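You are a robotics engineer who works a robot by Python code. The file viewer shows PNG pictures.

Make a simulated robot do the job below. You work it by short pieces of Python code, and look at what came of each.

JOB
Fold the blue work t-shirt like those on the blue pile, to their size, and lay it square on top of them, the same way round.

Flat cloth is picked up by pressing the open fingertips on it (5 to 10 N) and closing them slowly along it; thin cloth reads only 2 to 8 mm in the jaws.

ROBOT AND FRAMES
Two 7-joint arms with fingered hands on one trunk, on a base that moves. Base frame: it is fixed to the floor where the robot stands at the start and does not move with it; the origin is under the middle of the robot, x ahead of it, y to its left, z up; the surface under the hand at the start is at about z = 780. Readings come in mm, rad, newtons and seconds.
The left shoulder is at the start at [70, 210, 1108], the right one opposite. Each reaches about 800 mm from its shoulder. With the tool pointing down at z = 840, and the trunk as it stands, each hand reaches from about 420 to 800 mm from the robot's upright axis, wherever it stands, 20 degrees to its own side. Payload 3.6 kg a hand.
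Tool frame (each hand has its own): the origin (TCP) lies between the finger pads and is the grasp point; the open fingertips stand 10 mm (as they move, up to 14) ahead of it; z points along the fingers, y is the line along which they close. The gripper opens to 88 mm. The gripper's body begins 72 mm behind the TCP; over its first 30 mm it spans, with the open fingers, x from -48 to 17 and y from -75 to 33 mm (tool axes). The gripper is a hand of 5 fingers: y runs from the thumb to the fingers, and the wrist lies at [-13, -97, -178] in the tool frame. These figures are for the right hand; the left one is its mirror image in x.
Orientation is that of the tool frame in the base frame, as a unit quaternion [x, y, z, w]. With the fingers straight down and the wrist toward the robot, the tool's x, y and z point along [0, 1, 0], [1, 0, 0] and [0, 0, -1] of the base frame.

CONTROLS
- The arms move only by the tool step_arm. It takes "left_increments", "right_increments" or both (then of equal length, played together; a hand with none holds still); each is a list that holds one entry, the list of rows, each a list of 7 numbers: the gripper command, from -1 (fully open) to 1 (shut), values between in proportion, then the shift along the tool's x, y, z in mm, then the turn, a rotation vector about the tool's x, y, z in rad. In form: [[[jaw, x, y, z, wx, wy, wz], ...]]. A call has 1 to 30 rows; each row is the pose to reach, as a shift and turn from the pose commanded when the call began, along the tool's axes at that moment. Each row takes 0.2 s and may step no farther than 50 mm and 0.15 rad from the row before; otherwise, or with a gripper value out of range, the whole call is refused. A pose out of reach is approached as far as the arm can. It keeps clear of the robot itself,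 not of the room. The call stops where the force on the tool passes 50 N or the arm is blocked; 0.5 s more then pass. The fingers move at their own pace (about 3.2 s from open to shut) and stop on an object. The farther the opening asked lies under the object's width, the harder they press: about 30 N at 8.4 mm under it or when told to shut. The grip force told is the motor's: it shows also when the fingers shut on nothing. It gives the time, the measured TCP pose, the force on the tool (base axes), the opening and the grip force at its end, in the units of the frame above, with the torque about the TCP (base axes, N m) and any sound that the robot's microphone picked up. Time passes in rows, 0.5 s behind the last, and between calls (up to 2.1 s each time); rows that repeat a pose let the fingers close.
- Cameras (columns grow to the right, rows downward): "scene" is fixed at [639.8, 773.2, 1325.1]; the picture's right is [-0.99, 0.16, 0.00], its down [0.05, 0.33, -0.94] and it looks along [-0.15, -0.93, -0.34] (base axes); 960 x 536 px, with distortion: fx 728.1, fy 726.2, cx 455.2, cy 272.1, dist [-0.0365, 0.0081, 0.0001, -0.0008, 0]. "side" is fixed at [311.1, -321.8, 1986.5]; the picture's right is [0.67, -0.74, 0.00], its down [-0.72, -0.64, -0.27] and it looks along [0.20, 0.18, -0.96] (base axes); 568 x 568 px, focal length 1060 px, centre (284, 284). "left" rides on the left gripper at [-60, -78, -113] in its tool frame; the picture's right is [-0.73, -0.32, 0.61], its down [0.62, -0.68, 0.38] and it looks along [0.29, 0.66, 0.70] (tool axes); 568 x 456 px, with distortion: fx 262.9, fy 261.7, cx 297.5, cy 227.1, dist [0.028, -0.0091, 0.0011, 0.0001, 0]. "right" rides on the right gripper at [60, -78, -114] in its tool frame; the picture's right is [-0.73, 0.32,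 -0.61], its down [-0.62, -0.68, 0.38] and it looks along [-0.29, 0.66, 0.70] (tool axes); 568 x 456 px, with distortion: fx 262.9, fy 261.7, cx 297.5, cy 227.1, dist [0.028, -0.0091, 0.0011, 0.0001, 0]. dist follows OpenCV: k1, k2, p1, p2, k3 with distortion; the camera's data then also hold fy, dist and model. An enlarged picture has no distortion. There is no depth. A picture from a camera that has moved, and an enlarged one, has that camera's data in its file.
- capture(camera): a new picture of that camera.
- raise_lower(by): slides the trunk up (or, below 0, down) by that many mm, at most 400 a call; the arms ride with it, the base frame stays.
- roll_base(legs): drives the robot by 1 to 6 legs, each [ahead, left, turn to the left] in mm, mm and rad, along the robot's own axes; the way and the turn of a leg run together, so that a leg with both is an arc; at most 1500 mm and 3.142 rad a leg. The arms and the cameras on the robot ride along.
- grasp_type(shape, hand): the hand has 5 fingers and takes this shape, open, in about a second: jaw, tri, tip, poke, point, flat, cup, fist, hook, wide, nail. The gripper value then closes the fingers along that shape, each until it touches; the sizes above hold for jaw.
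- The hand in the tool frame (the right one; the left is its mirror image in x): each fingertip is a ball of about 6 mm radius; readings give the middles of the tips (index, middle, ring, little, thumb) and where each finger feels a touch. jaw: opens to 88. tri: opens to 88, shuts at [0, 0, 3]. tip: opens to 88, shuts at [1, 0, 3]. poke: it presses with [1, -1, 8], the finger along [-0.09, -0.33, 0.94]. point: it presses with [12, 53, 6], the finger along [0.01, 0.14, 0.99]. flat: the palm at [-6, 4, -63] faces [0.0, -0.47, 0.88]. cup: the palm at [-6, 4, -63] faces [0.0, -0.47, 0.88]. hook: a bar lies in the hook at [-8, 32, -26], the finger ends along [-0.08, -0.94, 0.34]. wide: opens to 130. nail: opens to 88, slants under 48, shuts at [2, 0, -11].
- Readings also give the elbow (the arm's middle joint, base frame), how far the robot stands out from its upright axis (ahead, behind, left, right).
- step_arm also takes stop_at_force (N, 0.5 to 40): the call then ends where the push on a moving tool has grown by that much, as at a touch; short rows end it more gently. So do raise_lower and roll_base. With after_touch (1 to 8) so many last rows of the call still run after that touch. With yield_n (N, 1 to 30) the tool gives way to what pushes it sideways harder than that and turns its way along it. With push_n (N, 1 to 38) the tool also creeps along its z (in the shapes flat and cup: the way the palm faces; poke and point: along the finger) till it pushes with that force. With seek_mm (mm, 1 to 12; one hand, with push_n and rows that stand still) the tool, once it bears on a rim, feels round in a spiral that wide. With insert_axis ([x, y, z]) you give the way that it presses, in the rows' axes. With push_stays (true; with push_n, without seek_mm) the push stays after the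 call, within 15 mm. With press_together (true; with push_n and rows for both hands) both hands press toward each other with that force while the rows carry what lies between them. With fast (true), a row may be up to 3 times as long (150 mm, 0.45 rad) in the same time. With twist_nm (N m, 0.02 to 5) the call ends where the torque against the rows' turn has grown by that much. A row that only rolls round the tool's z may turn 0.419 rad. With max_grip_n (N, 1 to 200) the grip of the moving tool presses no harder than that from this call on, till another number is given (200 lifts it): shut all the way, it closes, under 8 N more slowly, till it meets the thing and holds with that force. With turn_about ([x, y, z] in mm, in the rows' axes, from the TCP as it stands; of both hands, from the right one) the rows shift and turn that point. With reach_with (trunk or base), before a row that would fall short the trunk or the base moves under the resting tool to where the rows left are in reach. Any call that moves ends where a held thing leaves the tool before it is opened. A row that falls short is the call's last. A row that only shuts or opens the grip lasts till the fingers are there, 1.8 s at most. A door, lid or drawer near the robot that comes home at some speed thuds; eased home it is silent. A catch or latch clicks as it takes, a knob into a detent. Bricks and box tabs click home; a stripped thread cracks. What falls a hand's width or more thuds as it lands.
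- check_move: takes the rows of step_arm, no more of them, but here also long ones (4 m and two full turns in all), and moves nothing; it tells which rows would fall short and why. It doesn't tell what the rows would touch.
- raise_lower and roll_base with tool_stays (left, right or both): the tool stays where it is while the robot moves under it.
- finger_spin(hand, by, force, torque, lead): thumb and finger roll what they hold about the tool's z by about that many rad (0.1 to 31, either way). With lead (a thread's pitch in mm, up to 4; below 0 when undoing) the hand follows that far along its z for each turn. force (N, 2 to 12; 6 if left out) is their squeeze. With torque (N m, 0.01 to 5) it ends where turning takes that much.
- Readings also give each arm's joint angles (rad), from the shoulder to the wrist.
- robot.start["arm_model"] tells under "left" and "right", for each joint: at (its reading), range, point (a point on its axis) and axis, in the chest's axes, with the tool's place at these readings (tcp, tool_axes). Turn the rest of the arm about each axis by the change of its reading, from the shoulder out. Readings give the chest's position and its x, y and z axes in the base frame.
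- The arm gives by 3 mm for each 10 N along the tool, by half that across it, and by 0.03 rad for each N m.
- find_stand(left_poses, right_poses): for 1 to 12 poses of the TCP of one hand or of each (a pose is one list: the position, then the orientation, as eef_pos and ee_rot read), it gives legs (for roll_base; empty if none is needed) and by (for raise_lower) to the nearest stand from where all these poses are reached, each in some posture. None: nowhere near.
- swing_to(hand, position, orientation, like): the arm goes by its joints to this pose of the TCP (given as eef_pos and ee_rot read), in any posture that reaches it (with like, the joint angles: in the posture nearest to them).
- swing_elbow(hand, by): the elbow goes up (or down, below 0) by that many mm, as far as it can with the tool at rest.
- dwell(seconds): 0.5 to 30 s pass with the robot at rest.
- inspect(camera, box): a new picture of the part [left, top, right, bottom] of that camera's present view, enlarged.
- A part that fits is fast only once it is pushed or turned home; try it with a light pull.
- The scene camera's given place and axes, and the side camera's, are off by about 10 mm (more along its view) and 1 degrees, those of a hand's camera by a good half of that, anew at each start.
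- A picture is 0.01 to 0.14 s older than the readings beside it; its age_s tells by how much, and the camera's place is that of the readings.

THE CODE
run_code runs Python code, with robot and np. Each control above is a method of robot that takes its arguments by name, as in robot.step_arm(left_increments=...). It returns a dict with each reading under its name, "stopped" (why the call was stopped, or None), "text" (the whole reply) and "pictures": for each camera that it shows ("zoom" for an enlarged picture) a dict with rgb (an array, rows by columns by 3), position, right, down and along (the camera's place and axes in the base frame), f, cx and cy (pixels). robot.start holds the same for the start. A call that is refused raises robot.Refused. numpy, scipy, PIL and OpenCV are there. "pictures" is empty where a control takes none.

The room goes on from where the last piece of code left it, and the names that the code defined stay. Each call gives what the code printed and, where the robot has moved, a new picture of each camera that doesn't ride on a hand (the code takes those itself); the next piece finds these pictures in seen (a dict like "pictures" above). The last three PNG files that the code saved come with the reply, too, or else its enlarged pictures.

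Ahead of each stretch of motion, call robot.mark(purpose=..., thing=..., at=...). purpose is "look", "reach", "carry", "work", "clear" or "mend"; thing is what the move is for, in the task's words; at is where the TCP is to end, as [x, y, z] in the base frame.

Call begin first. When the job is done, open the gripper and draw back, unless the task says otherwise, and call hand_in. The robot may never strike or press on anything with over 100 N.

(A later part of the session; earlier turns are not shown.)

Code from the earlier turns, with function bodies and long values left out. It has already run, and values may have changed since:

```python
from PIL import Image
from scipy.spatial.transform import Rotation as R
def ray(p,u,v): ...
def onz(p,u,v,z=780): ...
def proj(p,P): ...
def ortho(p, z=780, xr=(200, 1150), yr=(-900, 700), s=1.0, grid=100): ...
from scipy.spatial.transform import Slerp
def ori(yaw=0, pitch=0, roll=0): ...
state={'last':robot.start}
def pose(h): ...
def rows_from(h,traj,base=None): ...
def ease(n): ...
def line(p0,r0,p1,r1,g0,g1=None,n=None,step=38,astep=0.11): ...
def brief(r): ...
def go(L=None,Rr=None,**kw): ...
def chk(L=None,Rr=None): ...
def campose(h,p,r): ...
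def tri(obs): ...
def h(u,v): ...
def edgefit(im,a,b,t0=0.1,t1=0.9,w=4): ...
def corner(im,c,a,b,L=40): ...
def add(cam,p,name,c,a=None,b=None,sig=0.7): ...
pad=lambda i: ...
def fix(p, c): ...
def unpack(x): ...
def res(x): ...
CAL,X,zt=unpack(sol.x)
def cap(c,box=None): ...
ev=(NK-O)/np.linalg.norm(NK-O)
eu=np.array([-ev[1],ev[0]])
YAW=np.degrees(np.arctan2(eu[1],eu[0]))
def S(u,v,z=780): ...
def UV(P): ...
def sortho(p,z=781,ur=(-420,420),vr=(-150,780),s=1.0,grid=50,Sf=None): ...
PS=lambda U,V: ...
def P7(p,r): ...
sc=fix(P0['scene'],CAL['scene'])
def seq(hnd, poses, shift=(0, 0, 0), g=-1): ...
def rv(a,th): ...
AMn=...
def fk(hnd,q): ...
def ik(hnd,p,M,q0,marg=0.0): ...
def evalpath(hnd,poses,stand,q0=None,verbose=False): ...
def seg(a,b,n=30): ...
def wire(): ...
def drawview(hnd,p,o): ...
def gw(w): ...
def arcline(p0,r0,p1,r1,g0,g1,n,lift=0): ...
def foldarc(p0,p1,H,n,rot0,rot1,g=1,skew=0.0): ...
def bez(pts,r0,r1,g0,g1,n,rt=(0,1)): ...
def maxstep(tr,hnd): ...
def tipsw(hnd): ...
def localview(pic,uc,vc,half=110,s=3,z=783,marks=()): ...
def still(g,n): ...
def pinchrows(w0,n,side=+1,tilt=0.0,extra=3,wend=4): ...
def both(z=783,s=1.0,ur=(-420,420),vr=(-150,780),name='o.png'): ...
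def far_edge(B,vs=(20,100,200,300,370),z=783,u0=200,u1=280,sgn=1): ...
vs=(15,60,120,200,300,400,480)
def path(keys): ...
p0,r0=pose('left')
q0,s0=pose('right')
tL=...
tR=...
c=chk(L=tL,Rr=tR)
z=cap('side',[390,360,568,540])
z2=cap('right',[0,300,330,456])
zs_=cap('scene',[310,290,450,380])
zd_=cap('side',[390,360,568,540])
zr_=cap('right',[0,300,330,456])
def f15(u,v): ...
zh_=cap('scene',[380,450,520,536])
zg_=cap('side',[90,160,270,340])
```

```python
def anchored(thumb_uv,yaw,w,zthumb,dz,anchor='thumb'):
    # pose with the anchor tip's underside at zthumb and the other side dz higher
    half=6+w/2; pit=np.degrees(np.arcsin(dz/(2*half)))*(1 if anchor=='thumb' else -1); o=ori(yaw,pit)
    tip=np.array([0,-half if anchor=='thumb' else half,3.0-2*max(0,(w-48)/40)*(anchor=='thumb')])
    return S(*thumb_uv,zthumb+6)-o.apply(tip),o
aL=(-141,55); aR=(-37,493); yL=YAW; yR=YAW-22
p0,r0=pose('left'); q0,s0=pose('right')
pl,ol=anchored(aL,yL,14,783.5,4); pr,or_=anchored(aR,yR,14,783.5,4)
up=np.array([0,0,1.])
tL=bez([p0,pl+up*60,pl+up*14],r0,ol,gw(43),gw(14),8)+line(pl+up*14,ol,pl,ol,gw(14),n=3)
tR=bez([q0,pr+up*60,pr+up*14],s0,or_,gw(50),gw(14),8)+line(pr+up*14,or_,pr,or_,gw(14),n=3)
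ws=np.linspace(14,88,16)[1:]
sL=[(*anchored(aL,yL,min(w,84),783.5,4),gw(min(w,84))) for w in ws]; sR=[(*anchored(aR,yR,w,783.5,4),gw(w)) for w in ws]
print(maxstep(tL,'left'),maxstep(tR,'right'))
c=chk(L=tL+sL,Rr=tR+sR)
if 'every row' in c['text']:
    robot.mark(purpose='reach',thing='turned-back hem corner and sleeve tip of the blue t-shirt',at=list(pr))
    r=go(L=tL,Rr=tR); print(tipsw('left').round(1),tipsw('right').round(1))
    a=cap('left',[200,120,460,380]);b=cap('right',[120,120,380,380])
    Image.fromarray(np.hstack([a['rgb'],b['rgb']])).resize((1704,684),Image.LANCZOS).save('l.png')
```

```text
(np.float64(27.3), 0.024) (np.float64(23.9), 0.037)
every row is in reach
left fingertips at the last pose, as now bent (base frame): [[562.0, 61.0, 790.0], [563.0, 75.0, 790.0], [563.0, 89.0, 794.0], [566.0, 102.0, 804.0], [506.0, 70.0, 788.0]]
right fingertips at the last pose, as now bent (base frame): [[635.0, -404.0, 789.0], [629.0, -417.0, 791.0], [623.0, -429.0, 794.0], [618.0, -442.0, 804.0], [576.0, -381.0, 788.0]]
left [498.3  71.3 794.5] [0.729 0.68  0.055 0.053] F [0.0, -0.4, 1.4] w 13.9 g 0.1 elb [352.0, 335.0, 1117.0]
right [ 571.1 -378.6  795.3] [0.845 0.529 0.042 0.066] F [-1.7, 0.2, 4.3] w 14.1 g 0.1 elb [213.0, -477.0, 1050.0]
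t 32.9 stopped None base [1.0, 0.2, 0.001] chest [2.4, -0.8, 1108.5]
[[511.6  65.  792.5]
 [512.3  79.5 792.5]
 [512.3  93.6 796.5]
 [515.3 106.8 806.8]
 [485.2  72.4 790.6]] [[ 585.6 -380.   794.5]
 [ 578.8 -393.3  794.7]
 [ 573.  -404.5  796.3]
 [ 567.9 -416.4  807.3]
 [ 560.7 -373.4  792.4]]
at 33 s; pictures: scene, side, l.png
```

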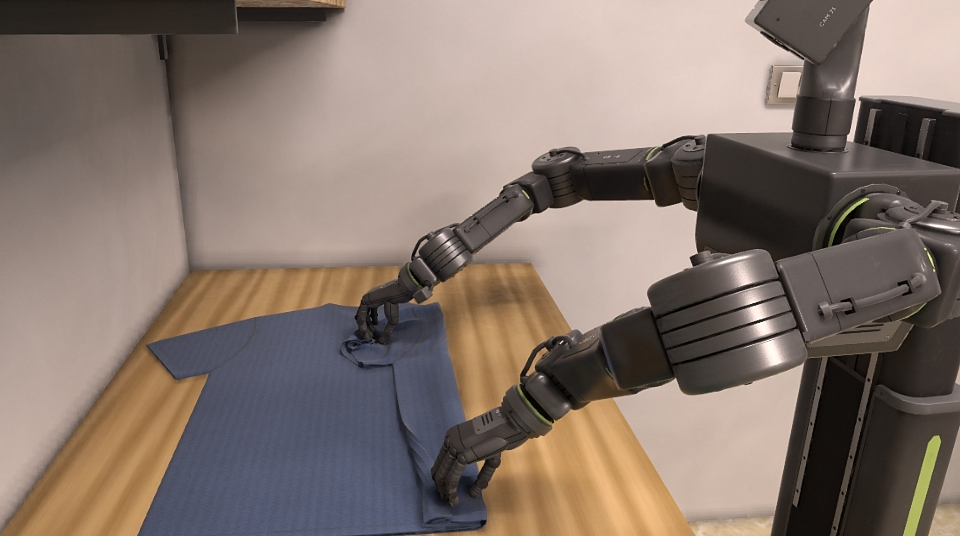

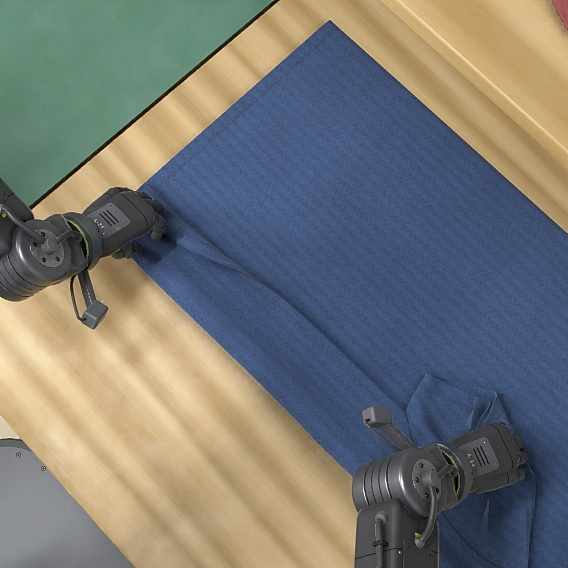

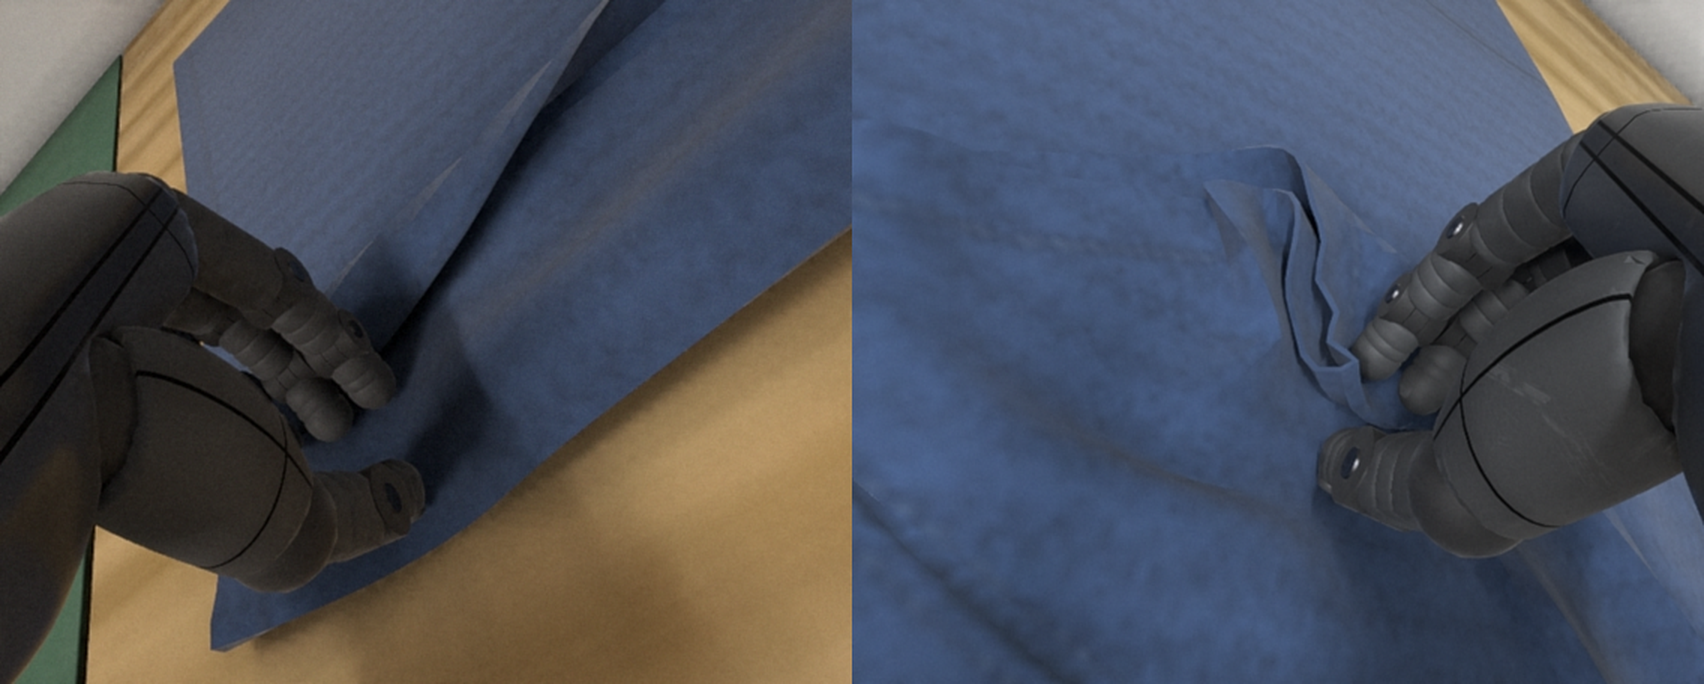

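```python
robot.mark(purpose='work',thing='smooth the hem corner and sleeve tip of the blue t-shirt',at=list(sR[-1][0]))
r=go(L=sL,Rr=sR); print(tipsw('left').round(1),tipsw('right').round(1))
A,B=both(z=787)
print('far',far_edge(B,(20,200,370)),'crease',far_edge(B,vs,z=785,u0=-200,u1=-135,sgn=-1))
a=cap('left');b=cap('right')
Image.fromarray(np.hstack([a['rgb'],b['rgb']])).resize((1704,684),Image.LANCZOS).save('l.png')
```

```text
left [535.   67.3 792.4] [0.731 0.682 0.013 0.013] F [-0.5, -0.2, 0.2] w 80.3 g 0.1 elb [357.0, 322.0, 1128.0]
right [ 605.4 -395.1  791.8] [0.848 0.53  0.008 0.016] F [-3.4, 1.0, 2.7] w 82.7 g 0.0 elb [243.0, -459.0, 1052.0]
t 36.6 stopped None base [1.0, 0.2, 0.001] chest [3.0, -0.8, 1107.5]
[[581.   59.5 791.5]
 [584.2  73.  791.1]
 [584.3  87.1 793.6]
 [582.5  99.8 809.6]
 [486.1  70.8 788.7]] [[ 652.2 -411.8  791.4]
 [ 646.3 -425.6  790.1]
 [ 639.9 -437.4  794.1]
 [ 632.3 -447.8  809.7]
 [ 557.1 -372.4  789.6]]
far [235.9, 234.8, 233.0] crease [-177.1, -172.5, -141.9, -147.6, -151.5, -153.0, -155.2]
at 38 s; pictures: scene, side, o.png, l.png
```

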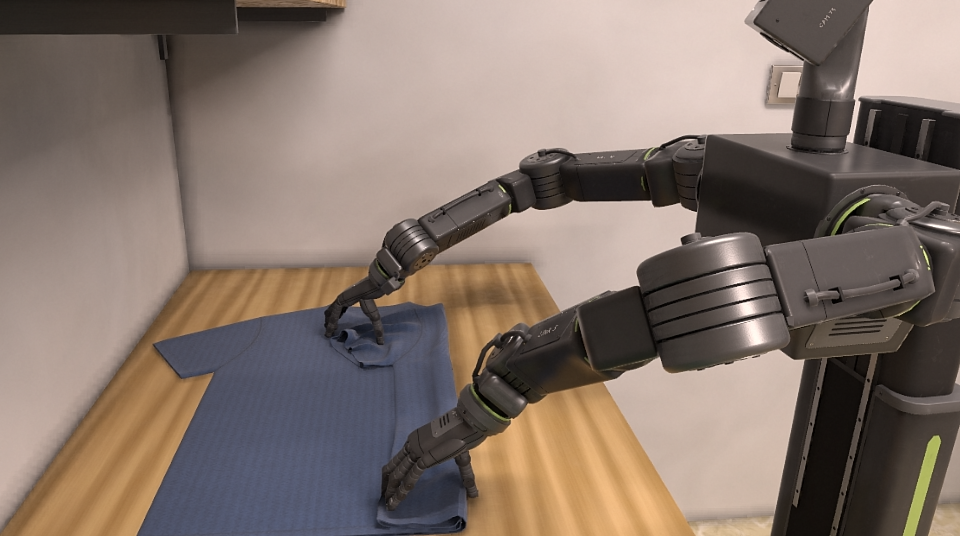

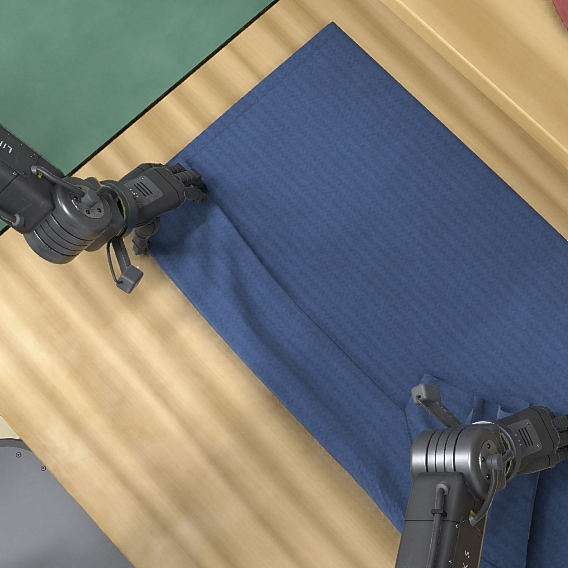

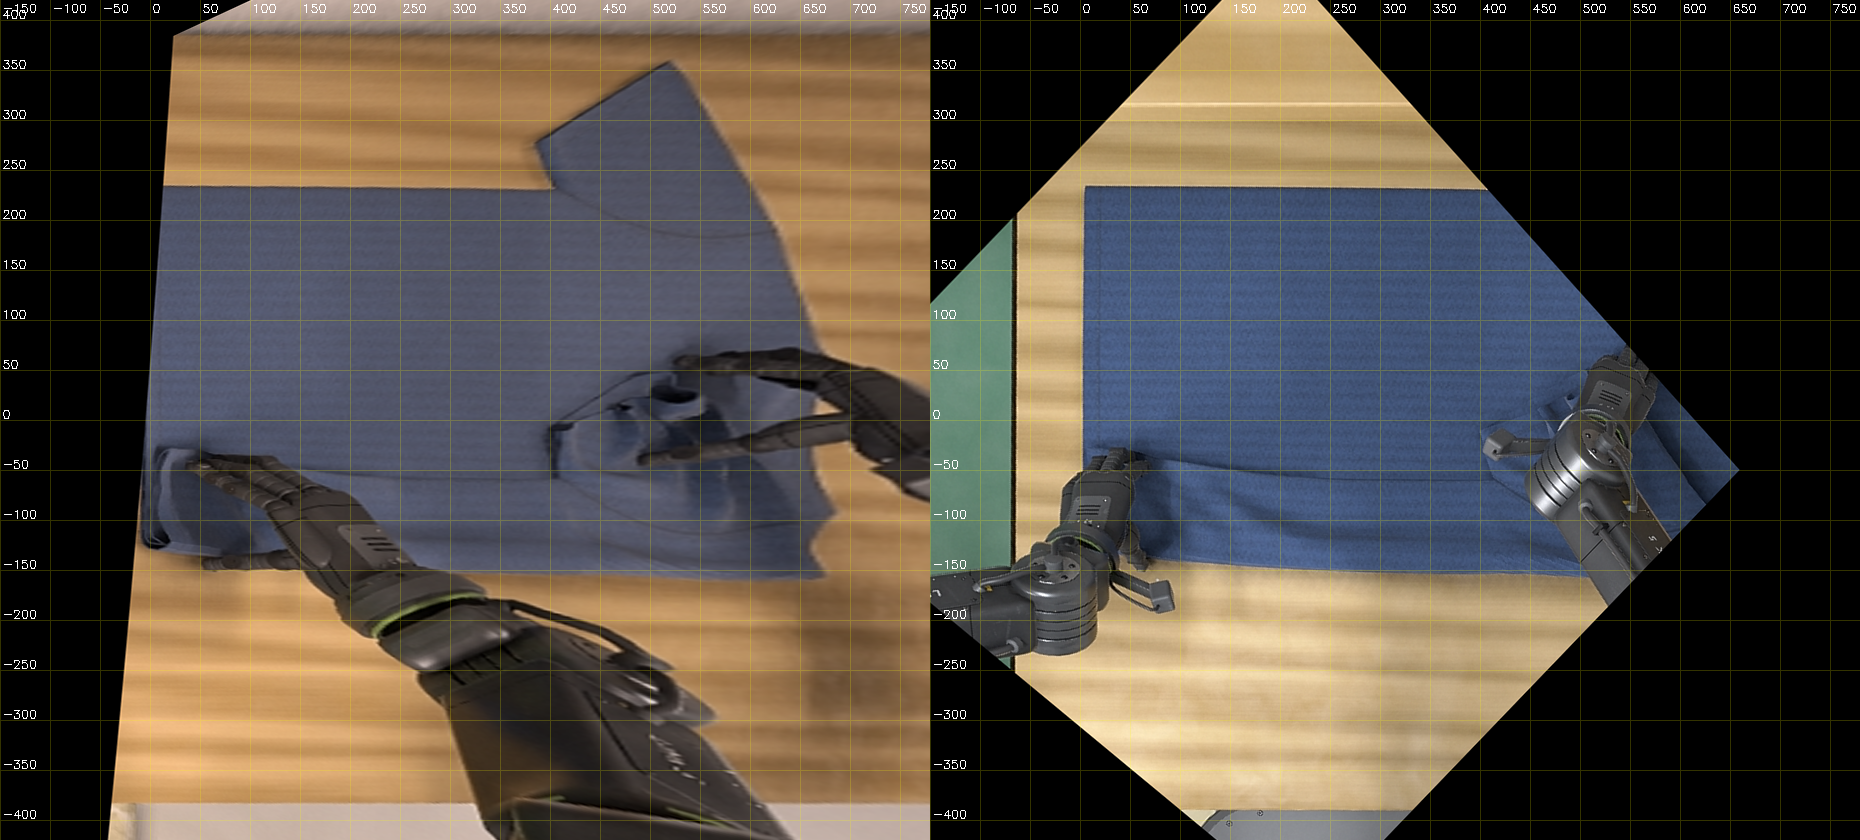

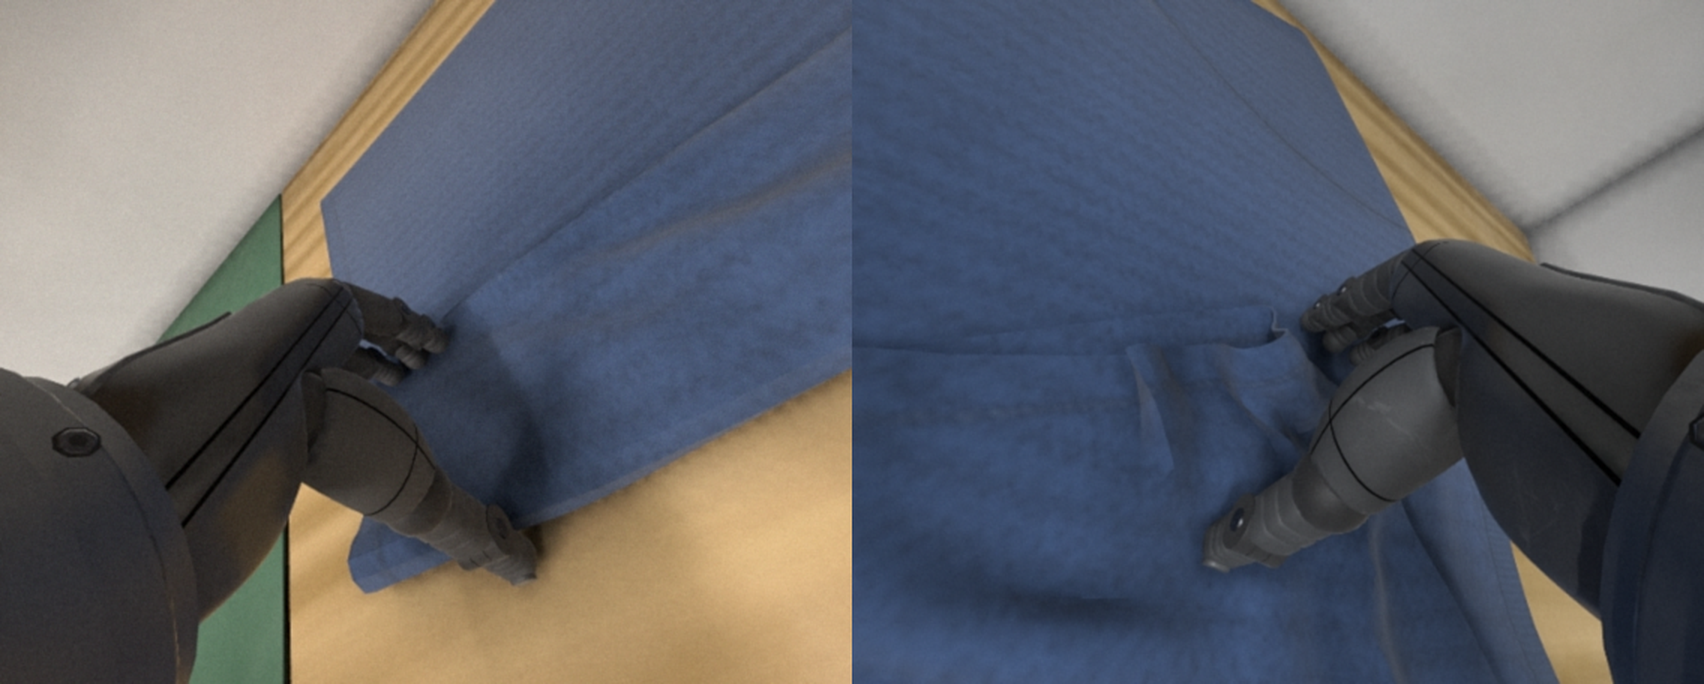

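```python
z=cap('scene',[365,460,495,536]); Image.fromarray(z['rgb']).save('z2.png')
for nm,(u,v) in dict(a=(100,450),b=(740,480)).items(): pass
zh_=z
z=cap('scene',[310,290,460,380]); Image.fromarray(z['rgb']).save('z1.png')
Image.fromarray(localview(a,-90,90,z=788,half=130,s=3,marks=tipsw('left'))).save('o.png')
print(far_edge(B,(90,120,160,200,250,300,400,480),z=785,u0=-170,u1=-125,sgn=-1))
```

```text
[-140.2, -141.9, -145.0, -147.6, -149.9, -151.5, -153.0, -155.2]
at 40 s; pictures: z2.png, z1.png, o.png
```

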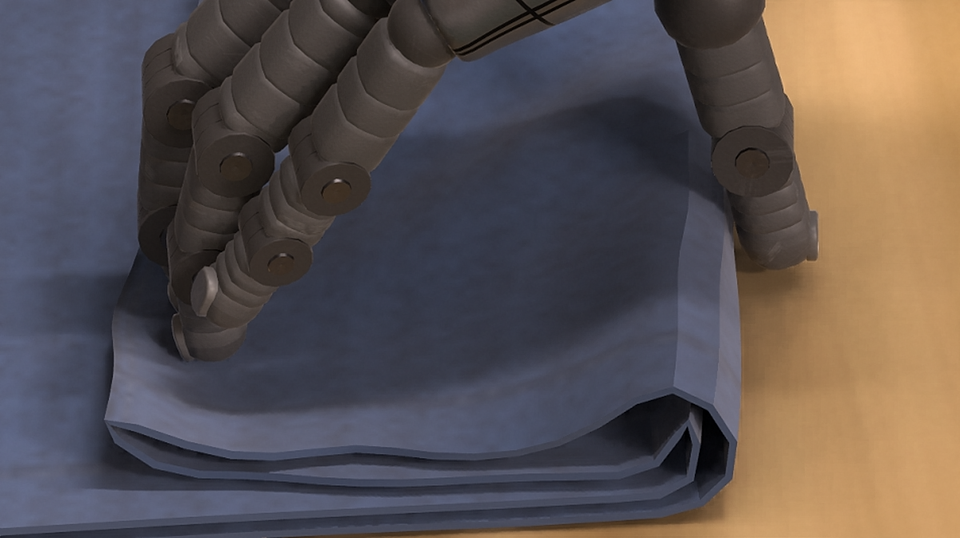

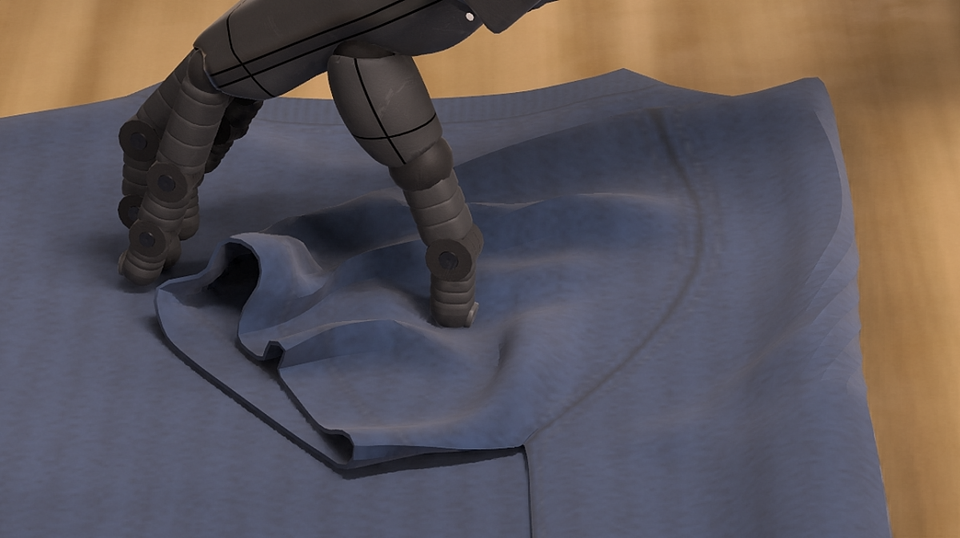

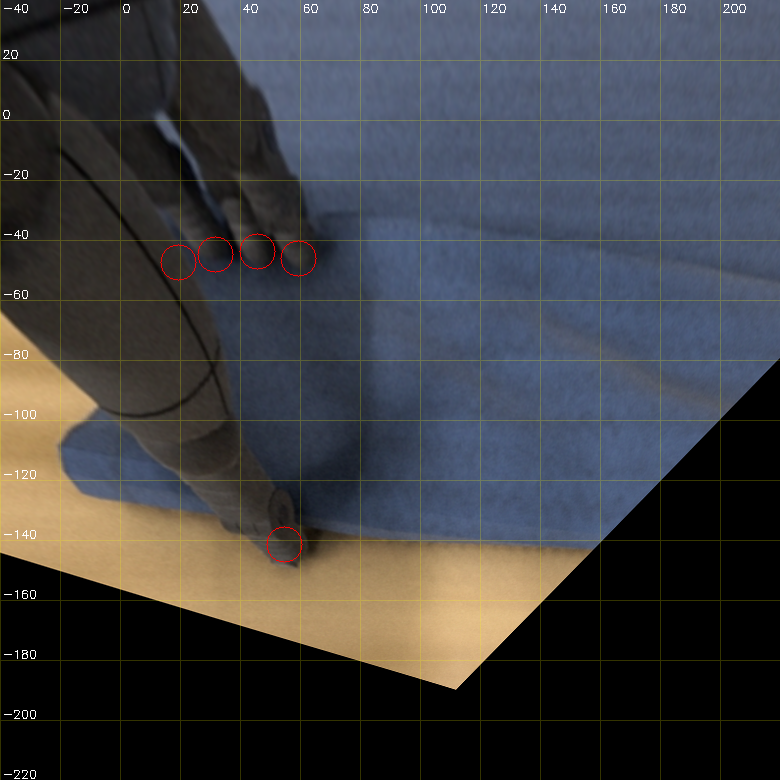

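```python
p0,r0=pose('left'); tgt=p0+np.array([*(-29*eu),0.0])
robot.mark(purpose='mend',thing='hem end of the near crease of the blue t-shirt',at=list(tgt))
r=go(L=line(p0,r0,tgt,r0,gw(84),n=7)); print(tipsw('left').round(1))
z=cap('scene',[365,460,510,536]); Image.fromarray(z['rgb']).save('z2.png')
a=cap('left'); B=cap('side')
Image.fromarray(localview(a,-90,90,z=788,half=130,s=3,marks=tipsw('left'))).save('o.png')
print('far',far_edge(B,(20,200,370)),far_edge(B,(90,120,160,200,250,300,400,480),z=785,u0=-170,u1=-125,sgn=-1))
```

```text
left [506.2  69.1 792.6] [0.732 0.681 0.012 0.014] F [0.1, -0.2, 0.3] w 79.4 g 0.0 elb [353.0, 332.0, 1125.0]
right [ 605.1 -395.2  792.1] [0.848 0.53  0.008 0.016] F [-3.3, 1.2, 3.3] w 78.1 g 0.1 elb [243.0, -459.0, 1052.0]
t 41.8 stopped None base [1.0, 0.2, 0.001] chest [2.8, -0.6, 1107.4]
[[552.2  61.2 791.7]
 [555.5  76.  791.8]
 [555.5  88.8 793.7]
 [553.8 101.5 809.7]
 [457.3  72.7 788.9]]
far [236.1, 234.8, 232.9] [-149.9, -150.9, -151.0, -150.2, -149.9, -149.7, -150.0, -153.2]
at 42 s; pictures: scene, side, z2.png, o.png
```

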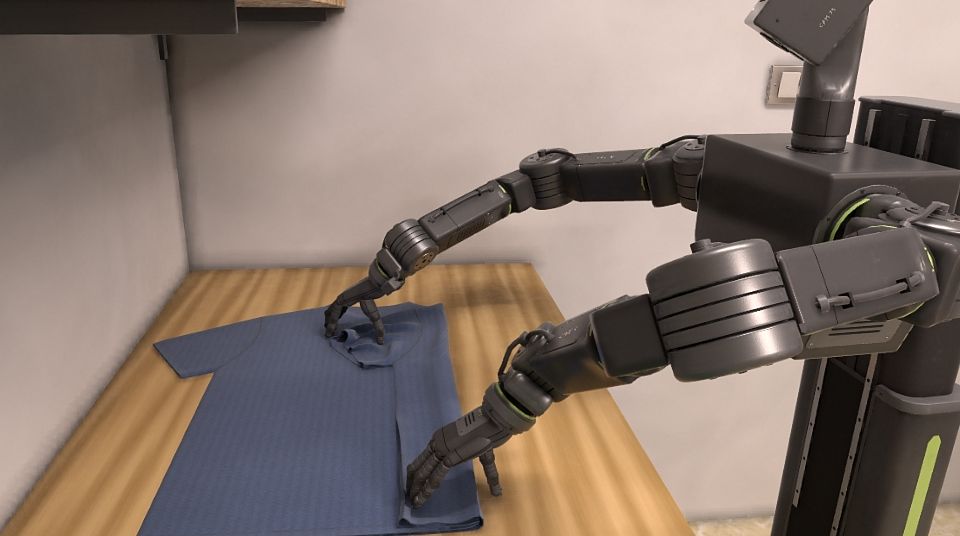

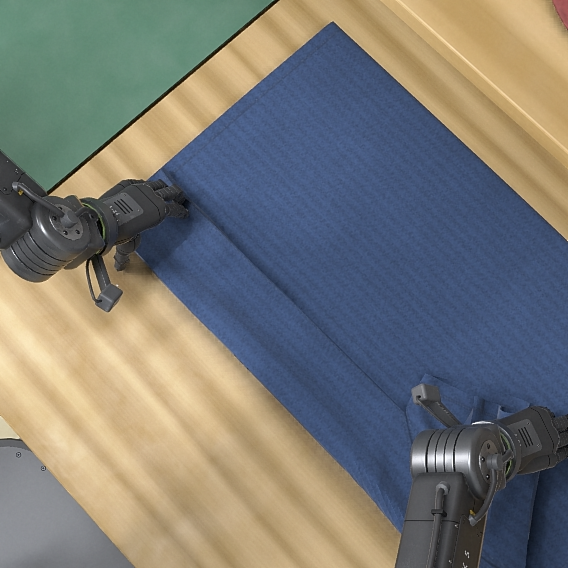

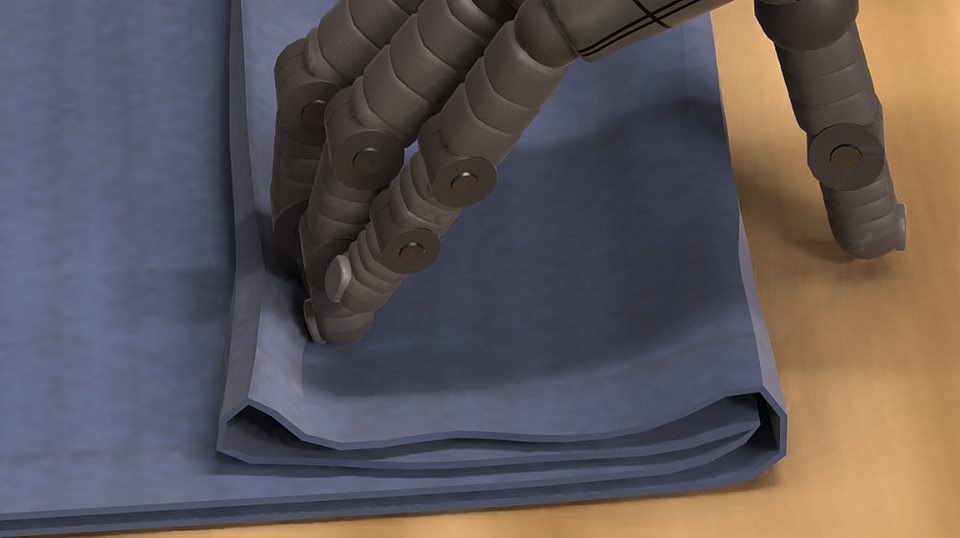

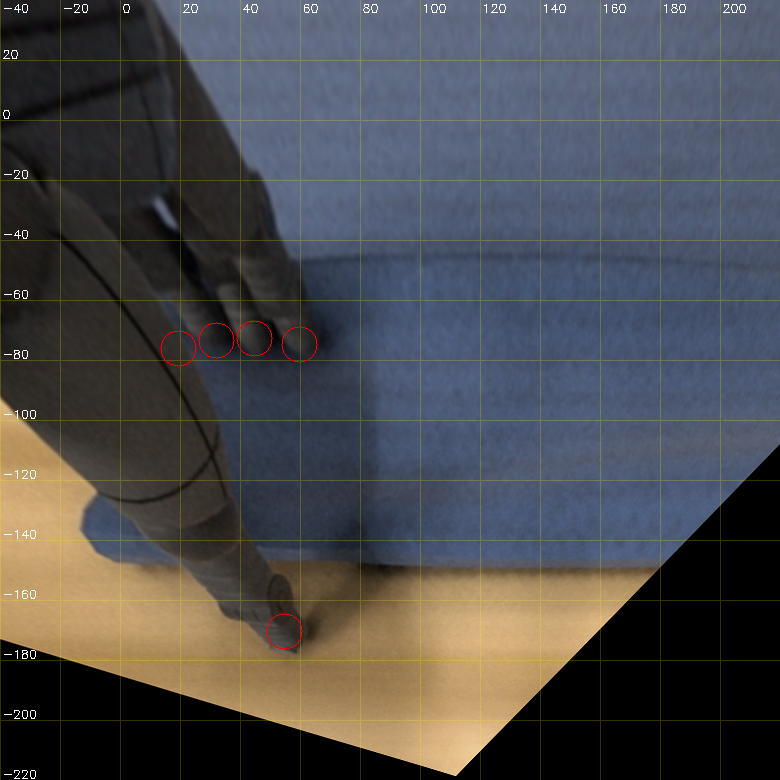

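```python
for nm,(u,v) in dict(tN=(531,263),tF=(190,270)).items(): P=onz(sc,u,v,780); print(nm,P.round(),UV(P).round())
def onv(p,u,v,vv):
    d=ray(p,u,v); t=(vv-UV(p['position'])[1])/(d[:2]@ev); return p['position']+d*t
print('switch',onv(sc,785,85,925).round())
zt_=cap('scene',[130,300,290,390])
print([UV(onz(fix(robot.capture(camera='scene')['pictures']['scene'],CAL['scene']),u,v,784)).round() for u,v in [(154,344),(182,377),(213,373)]])
def ik2(hnd,p,M,q0):
    best=ik(hnd,p,M,q0)
    if best[1]>3:
        for k in range(6):
            q=np.array(q0)+np.random.RandomState(k).normal(0,0.4,7); q[3]=max(q[3],0.9)
            c=ik(hnd,p,M,q)
            if c[1]<best[1]: best=c
            if best[1]<3: break
    return best
def evalpath(hnd,poses,stand,q0=None,verbose=False):
    bx,by,hd,z=stand; Rb=R.from_euler('z',hd,degrees=True); c=np.array([bx,by,z])
    q=np.array(state['last'][hnd+'_joint angles']) if q0 is None else q0; out=[]
    for p,r in poses:
        q,err,mg,pts=ik2(hnd,Rb.inv().apply(np.array(p)-c),(Rb.inv()*r).as_matrix(),q)
        lo,hi=AMn[hnd]['rg'].T; j=np.argmin(np.minimum(q-lo,hi-q))+1
        out.append(f'{mg:.2f}j{j}' if err<3 else f'X{err:.0f}j{j}')
        if verbose: print('  ',hnd,np.round(p),q.round(2),round(err,1),round(mg,2),'elbow',(Rb.apply(pts[3])+c).round())
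    return ' '.join(out)
farL=[(S(196,30,830),ori(YAW)),(S(196,30,790),ori(YAW)),(S(130,30,830),ori(YAW)),(S(84,30,800),ori(YAW)),(S(20,30,797),ori(YAW,-10))]
farR=[(S(308,513,830),ori(YAW-13)),(S(308,513,790),ori(YAW-13)),(S(130,508,900),ori(YAW)),(S(20,508,860),ori(YAW+10)),(S(-15,508,805),ori(YAW+13)),(S(-95,528,800),ori(YAW+13,-15))]
for st in [(200,-110,0,1108),(180,-110,0,1108),(180,-110,5,1108),(170,-110,5,1108),(180,-150,0,1108),(200,-110,0,1158)]:
    print(st,evalpath('left',farL,st),'|',evalpath('right',farR,st))
evalpath('right',farR,(185,-110,0,1108),verbose=True)
```

```text
tN [ 181. -779.  780.] [-388.  924.]
tF [ 959. -835.  780.] [393. 926.]
switch [-383. -741. 1193.]
[array([358., 523.]), array([279., 395.]), array([233., 405.])]
(200, -110, 0, 1108) 0.53j6 0.53j6 0.40j6 0.38j6 0.31j6 | 0.49j6 0.56j6 0.33j6 0.15j4 0.11j4 0.01j4
(180, -110, 0, 1108) 0.55j6 0.56j6 0.42j6 0.40j6 0.33j6 | 0.51j6 0.59j6 0.34j6 0.22j4 0.18j4 0.06j4
(180, -110, 5, 1108) 0.57j6 0.57j6 0.43j6 0.42j6 0.35j6 | 0.50j6 0.57j6 0.33j6 0.16j4 0.13j4 0.02j4
(170, -110, 5, 1108) 0.57j6 0.58j6 0.44j6 0.43j6 0.36j6 | 0.51j6 0.59j6 0.34j6 0.20j4 0.16j4 0.05j4
(180, -150, 0, 1108) 0.59j6 0.60j6 0.46j6 0.45j6 0.36j6 | 0.48j6 0.55j6 0.32j6 0.18j4 0.13j4 0.01j4
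(200, -110, 0, 1158) 0.60j6 0.60j6 0.44j6 0.42j6 0.35j6 | 0.57j6 0.65j6 0.38j6 0.21j4 0.21j4 0.10j4
   right [ 903. -417.  830.] [ 1.36  0.56 -1.51  0.85  1.03 -0.91  0.77] 0.0 0.5 elbow [ 523. -457. 1054.]
   right [ 903. -417.  790.] [ 1.29  0.51 -1.48  0.76  1.   -0.84  0.75] 0.0 0.58 elbow [ 524. -443. 1033.]
   right [ 726. -400.  900.] [ 1.59  1.16 -1.7   1.94  1.   -1.07  1.01] 0.0 0.34 elbow [ 402. -589. 1109.]
   right [ 616. -392.  860.] [ 1.38  1.44 -1.64  2.32  0.84 -0.98  1.  ] 0.1 0.2 elbow [ 319. -619. 1094.]
   right [ 581. -390.  805.] [ 1.1   1.48 -1.6   2.35  0.59 -0.86  1.08] 0.1 0.16 elbow [ 303. -622. 1083.]
   right [ 500. -404.  800.] [ 0.99  1.6  -1.5   2.46  0.86 -0.99  0.91] 0.2 0.05 elbow [ 270. -626. 1100.]
at 45 s; pictures: 114_zoom.png
```

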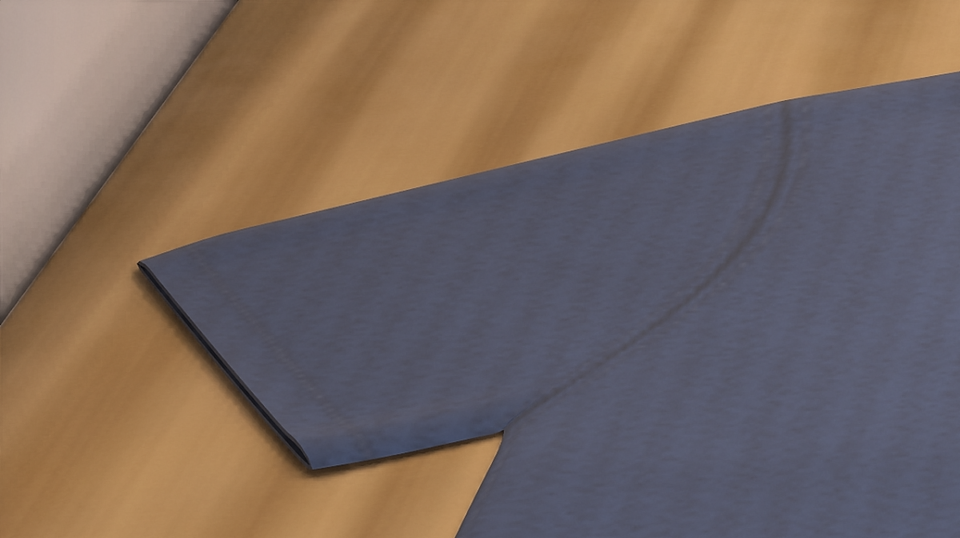

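```python
p0,r0=pose('left'); q0,s0=pose('right')
pl=np.array([640,168,835.]); pr=np.array([712,-317,835.])
tL=bez([p0,p0+up*60,pl],r0,ori(YAW),gw(84),gw(44),9); tR=bez([q0,q0+up*60,pr],s0,ori(YAW-13),gw(84),gw(48),9)
# keep the grip open till the tips are clear of the cloth
tL=[(p,r_,gw(80) if i<2 else g) for i,(p,r_,g) in enumerate(tL)]; tR=[(p,r_,gw(79) if i<2 else g) for i,(p,r_,g) in enumerate(tR)]
print(maxstep(tL,'left'),maxstep(tR,'right'),[round(t[0][2]) for t in tL])
c=chk(L=tL,Rr=tR)
if 'every row' in c['text']:
    robot.mark(purpose='reach',thing='far hem corner and far sleeve of the blue t-shirt',at=list(S(308,513,800)))
    r=go(L=tL,Rr=tR)
    r=robot.roll_base(legs=[[40,-80,0],[135,-20,0]]); state['last']=r; brief(r)
    A,B=both(z=785)
    a=cap('left');b=cap('right')
    Image.fromarray(np.hstack([localview(a,196,60,marks=tipsw('left'),z=784),localview(b,300,480,marks=tipsw('right'),z=784)])).save('l.png')
```

```text
(np.float64(31.1), 0.005) (np.float64(24.7), 0.022) [801, 811, 821, 830, 836, 839, 839, 837, 835]
every row is in reach
left fingertips at the last pose, as now bent (base frame): [[686.0, 160.0, 832.0], [688.0, 173.0, 832.0], [689.0, 188.0, 834.0], [688.0, 201.0, 850.0], [590.0, 171.0, 833.0]]
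right fingertips at the last pose, as now bent (base frame): [[760.0, -327.0, 833.0], [757.0, -340.0, 832.0], [753.0, -354.0, 835.0], [747.0, -366.0, 851.0], [667.0, -302.0, 833.0]]
left [639.6 167.8 835.2] [0.73  0.684 0.002 0.002] F [-0.2, -0.3, 0.3] w 43.3 g 0.0 elb [338.0, 359.0, 1141.0]
right [ 712.8 -317.3  834.3] [0.804 0.595 0.003 0.002] F [-1.6, -0.2, 0.2] w 47.7 g 0.1 elb [330.0, -368.0, 1056.0]
t 49.8 stopped None base [1.0, 0.2, 0.001] chest [4.1, -0.3, 1108.8]
left [815.3  68.4 835.2] [0.73  0.684 0.002 0.003] F [0.0, 0.1, -0.3] w 43.6 g 0.1 elb [514.0, 259.0, 1141.0]
right [ 889.3 -416.   834.9] [0.803 0.595 0.    0.002] F [-0.3, -0.1, -0.4] w 47.7 g 0.0 elb [507.0, -466.0, 1057.0]
t 52.6 stopped None base [174.4, -98.5, -0.005] chest [180.3, -100.0, 1108.8]
at 53 s; pictures: scene, side, o.png, l.png
```

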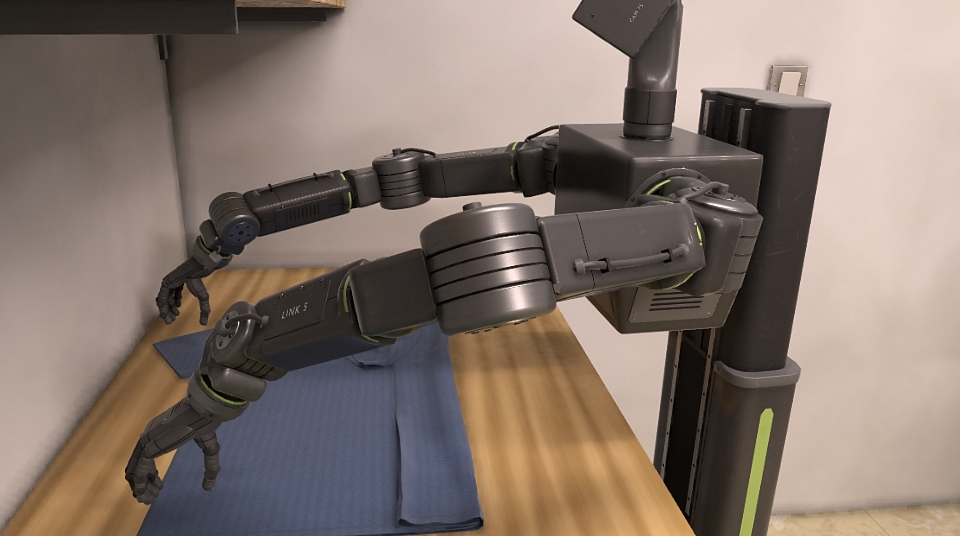

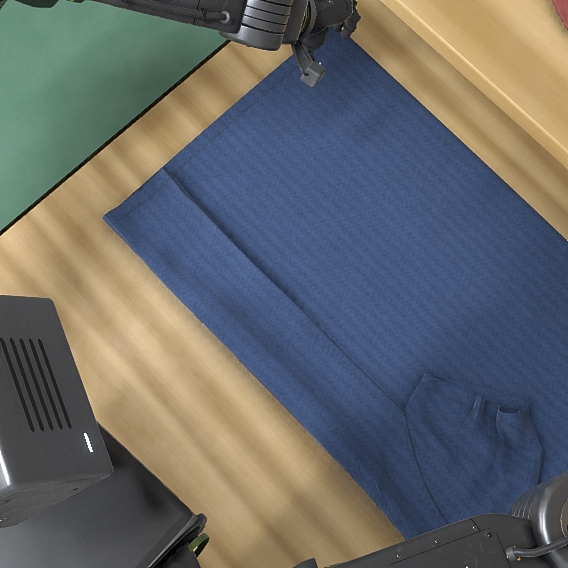

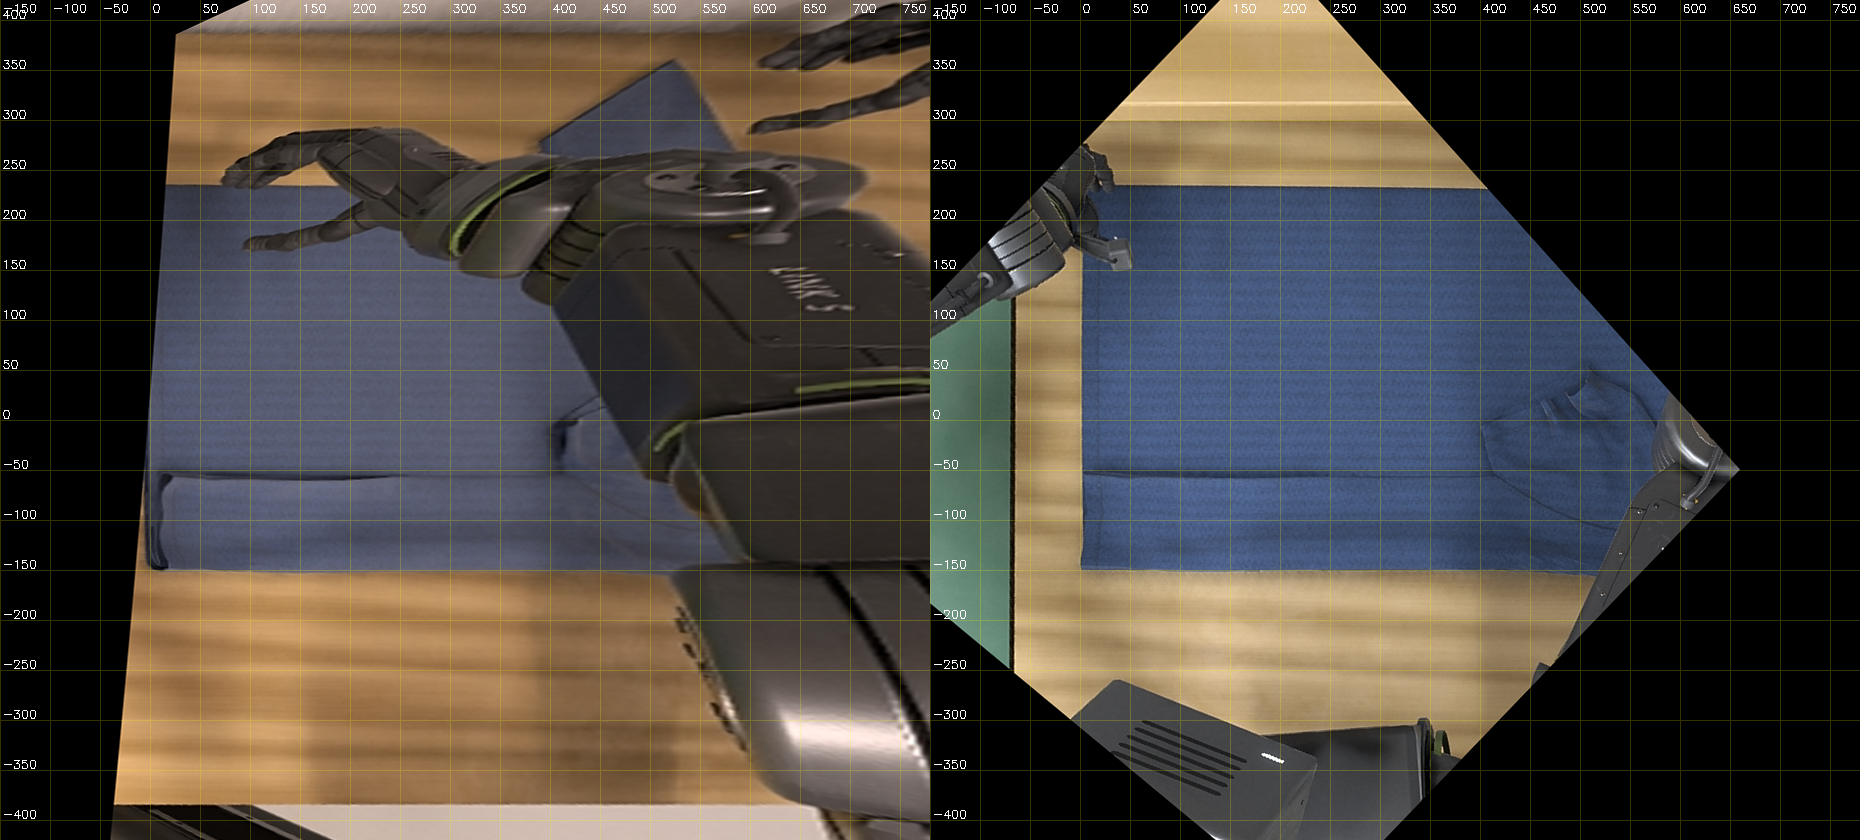

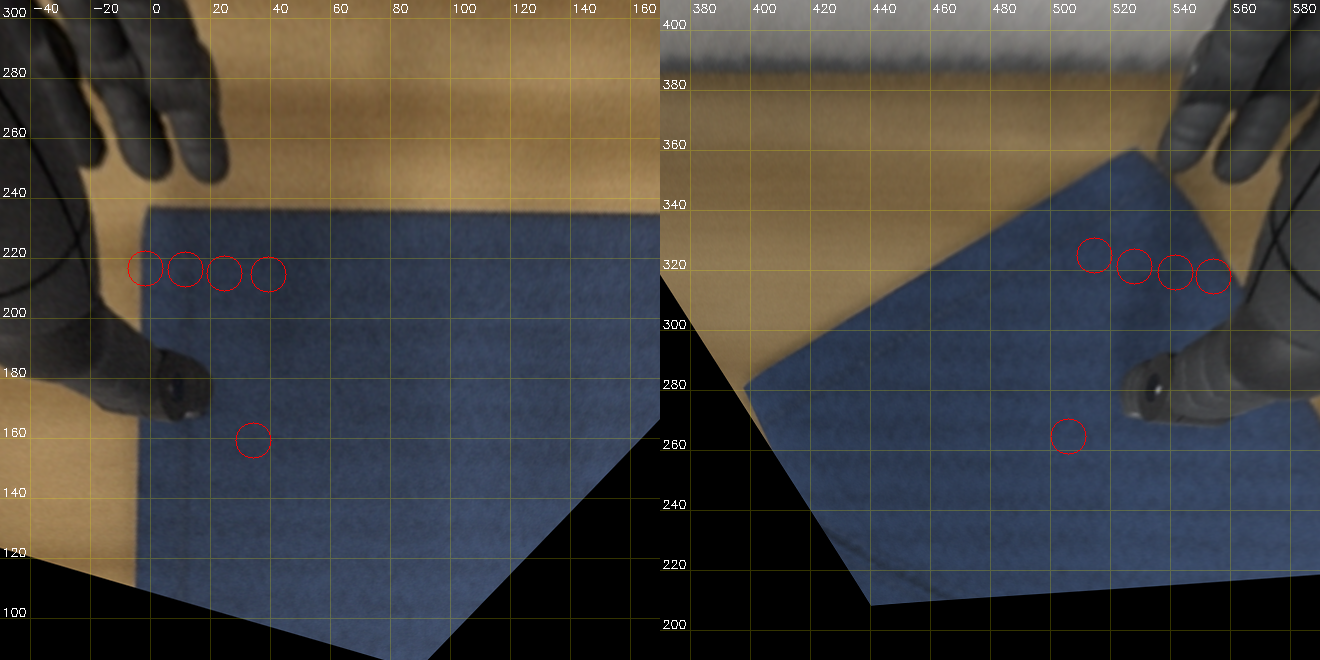

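```python
pL=S(197,28,797); pR=S(307,508,797); oL=ori(YAW); oR=ori(YAW-13,0.5)
r=go(L=line(*pose('left'),pL,oL,gw(44),n=4),Rr=line(*pose('right'),pR,oR,gw(48),n=4))
robot.mark(purpose='work',thing='pinch the far side of the blue t-shirt',at=list(S(285,503,791)))
r=robot.step_arm(left_increments=still(gw(44),4),right_increments=still(gw(48),4),push_n=7); state['last']=r; brief(r)
print([l for l in r['text'].split('\n') if 'touch' in l or 'torque' in l])
if min(r['left_ft_force'][2],r['right_ft_force'][2])>4:
    r=robot.step_arm(left_increments=pinchrows(44,10,side=-1,extra=2),right_increments=pinchrows(48,10,side=-1,extra=2),push_n=7); state['last']=r; brief(r)
    print(r['left_fingertips'],r['right_fingertips'],UV(pose('left')[0]),UV(pose('right')[0]))
    a=cap('left',[200,150,430,380]);b=cap('right',[150,150,380,380])
    Image.fromarray(np.hstack([a['rgb'],b['rgb']])).resize((1704,684),Image.LANCZOS).save('l.png')
    A,B=both(z=785)
    print('crease',far_edge(B,(15,60,120,200,300,400,480),z=785,u0=-180,u1=-125,sgn=-1))
```

```text
left [826.3  74.2 796.6] [0.73  0.684 0.001 0.001] F [0.3, -0.3, 0.9] w 43.6 g 0.1 elb [521.0, 250.0, 1115.0]
right [ 902.6 -411.8  797. ] [0.804 0.595 0.003 0.003] F [-0.2, 0.1, 0.5] w 47.7 g 0.0 elb [518.0, -438.0, 1037.0]
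t 54.6 stopped None base [174.4, -98.5, -0.005] chest [180.9, -100.0, 1108.8]
left [826.1  74.6 790.5] [0.73  0.684 0.001 0.003] F [0.9, -0.9, 8.3] w 43.6 g 0.1 elb [522.0, 248.0, 1110.0]
right [ 902.  -412.   791.5] [0.803 0.596 0.004 0.004] F [0.5, -0.2, 7.7] w 48.0 g 0.1 elb [519.0, -434.0, 1034.0]
t 56.0 stopped None base [174.4, -98.5, -0.005] chest [178.8, -99.8, 1109.0]
['left_ft_torque: [0.07, 0.13, 0.03]', 'right_ft_torque: [0.04, -0.01, 0.05]']
left [806.5  75.7 791. ] [0.73  0.683 0.001 0.003] F [1.8, 0.4, 8.4] w 1.5 g 29.8 elb [515.0, 262.0, 1112.0]
right [ 881.2 -404.5  790.4] [0.803 0.596 0.006 0.005] F [1.4, 0.2, 8.0] w 8.1 g 30.0 elb [505.0, -461.0, 1033.0]
t 59.1 stopped None base [174.4, -98.5, -0.005] chest [178.5, -99.4, 1108.9]
[[-5.6, 10.1, 4.8], [9.0, 2.3, -0.2], [23.0, 2.0, 0.1], [36.1, 4.5, -10.0], [-1.2, 2.4, -1.3]] [[4.2, 11.9, 1.4], [-10.5, 10.8, 1.7], [-22.8, 6.3, 1.6], [-35.6, 7.9, -9.8], [-2.5, 4.2, -3.1]] [177.72410642  27.91710444] [285.3535027  501.82431377]
crease [-128.6, -132.1, -136.5, -139.9, -142.8, -145.1, -148.6]
at 59 s; pictures: scene, side, l.png, o.png
```

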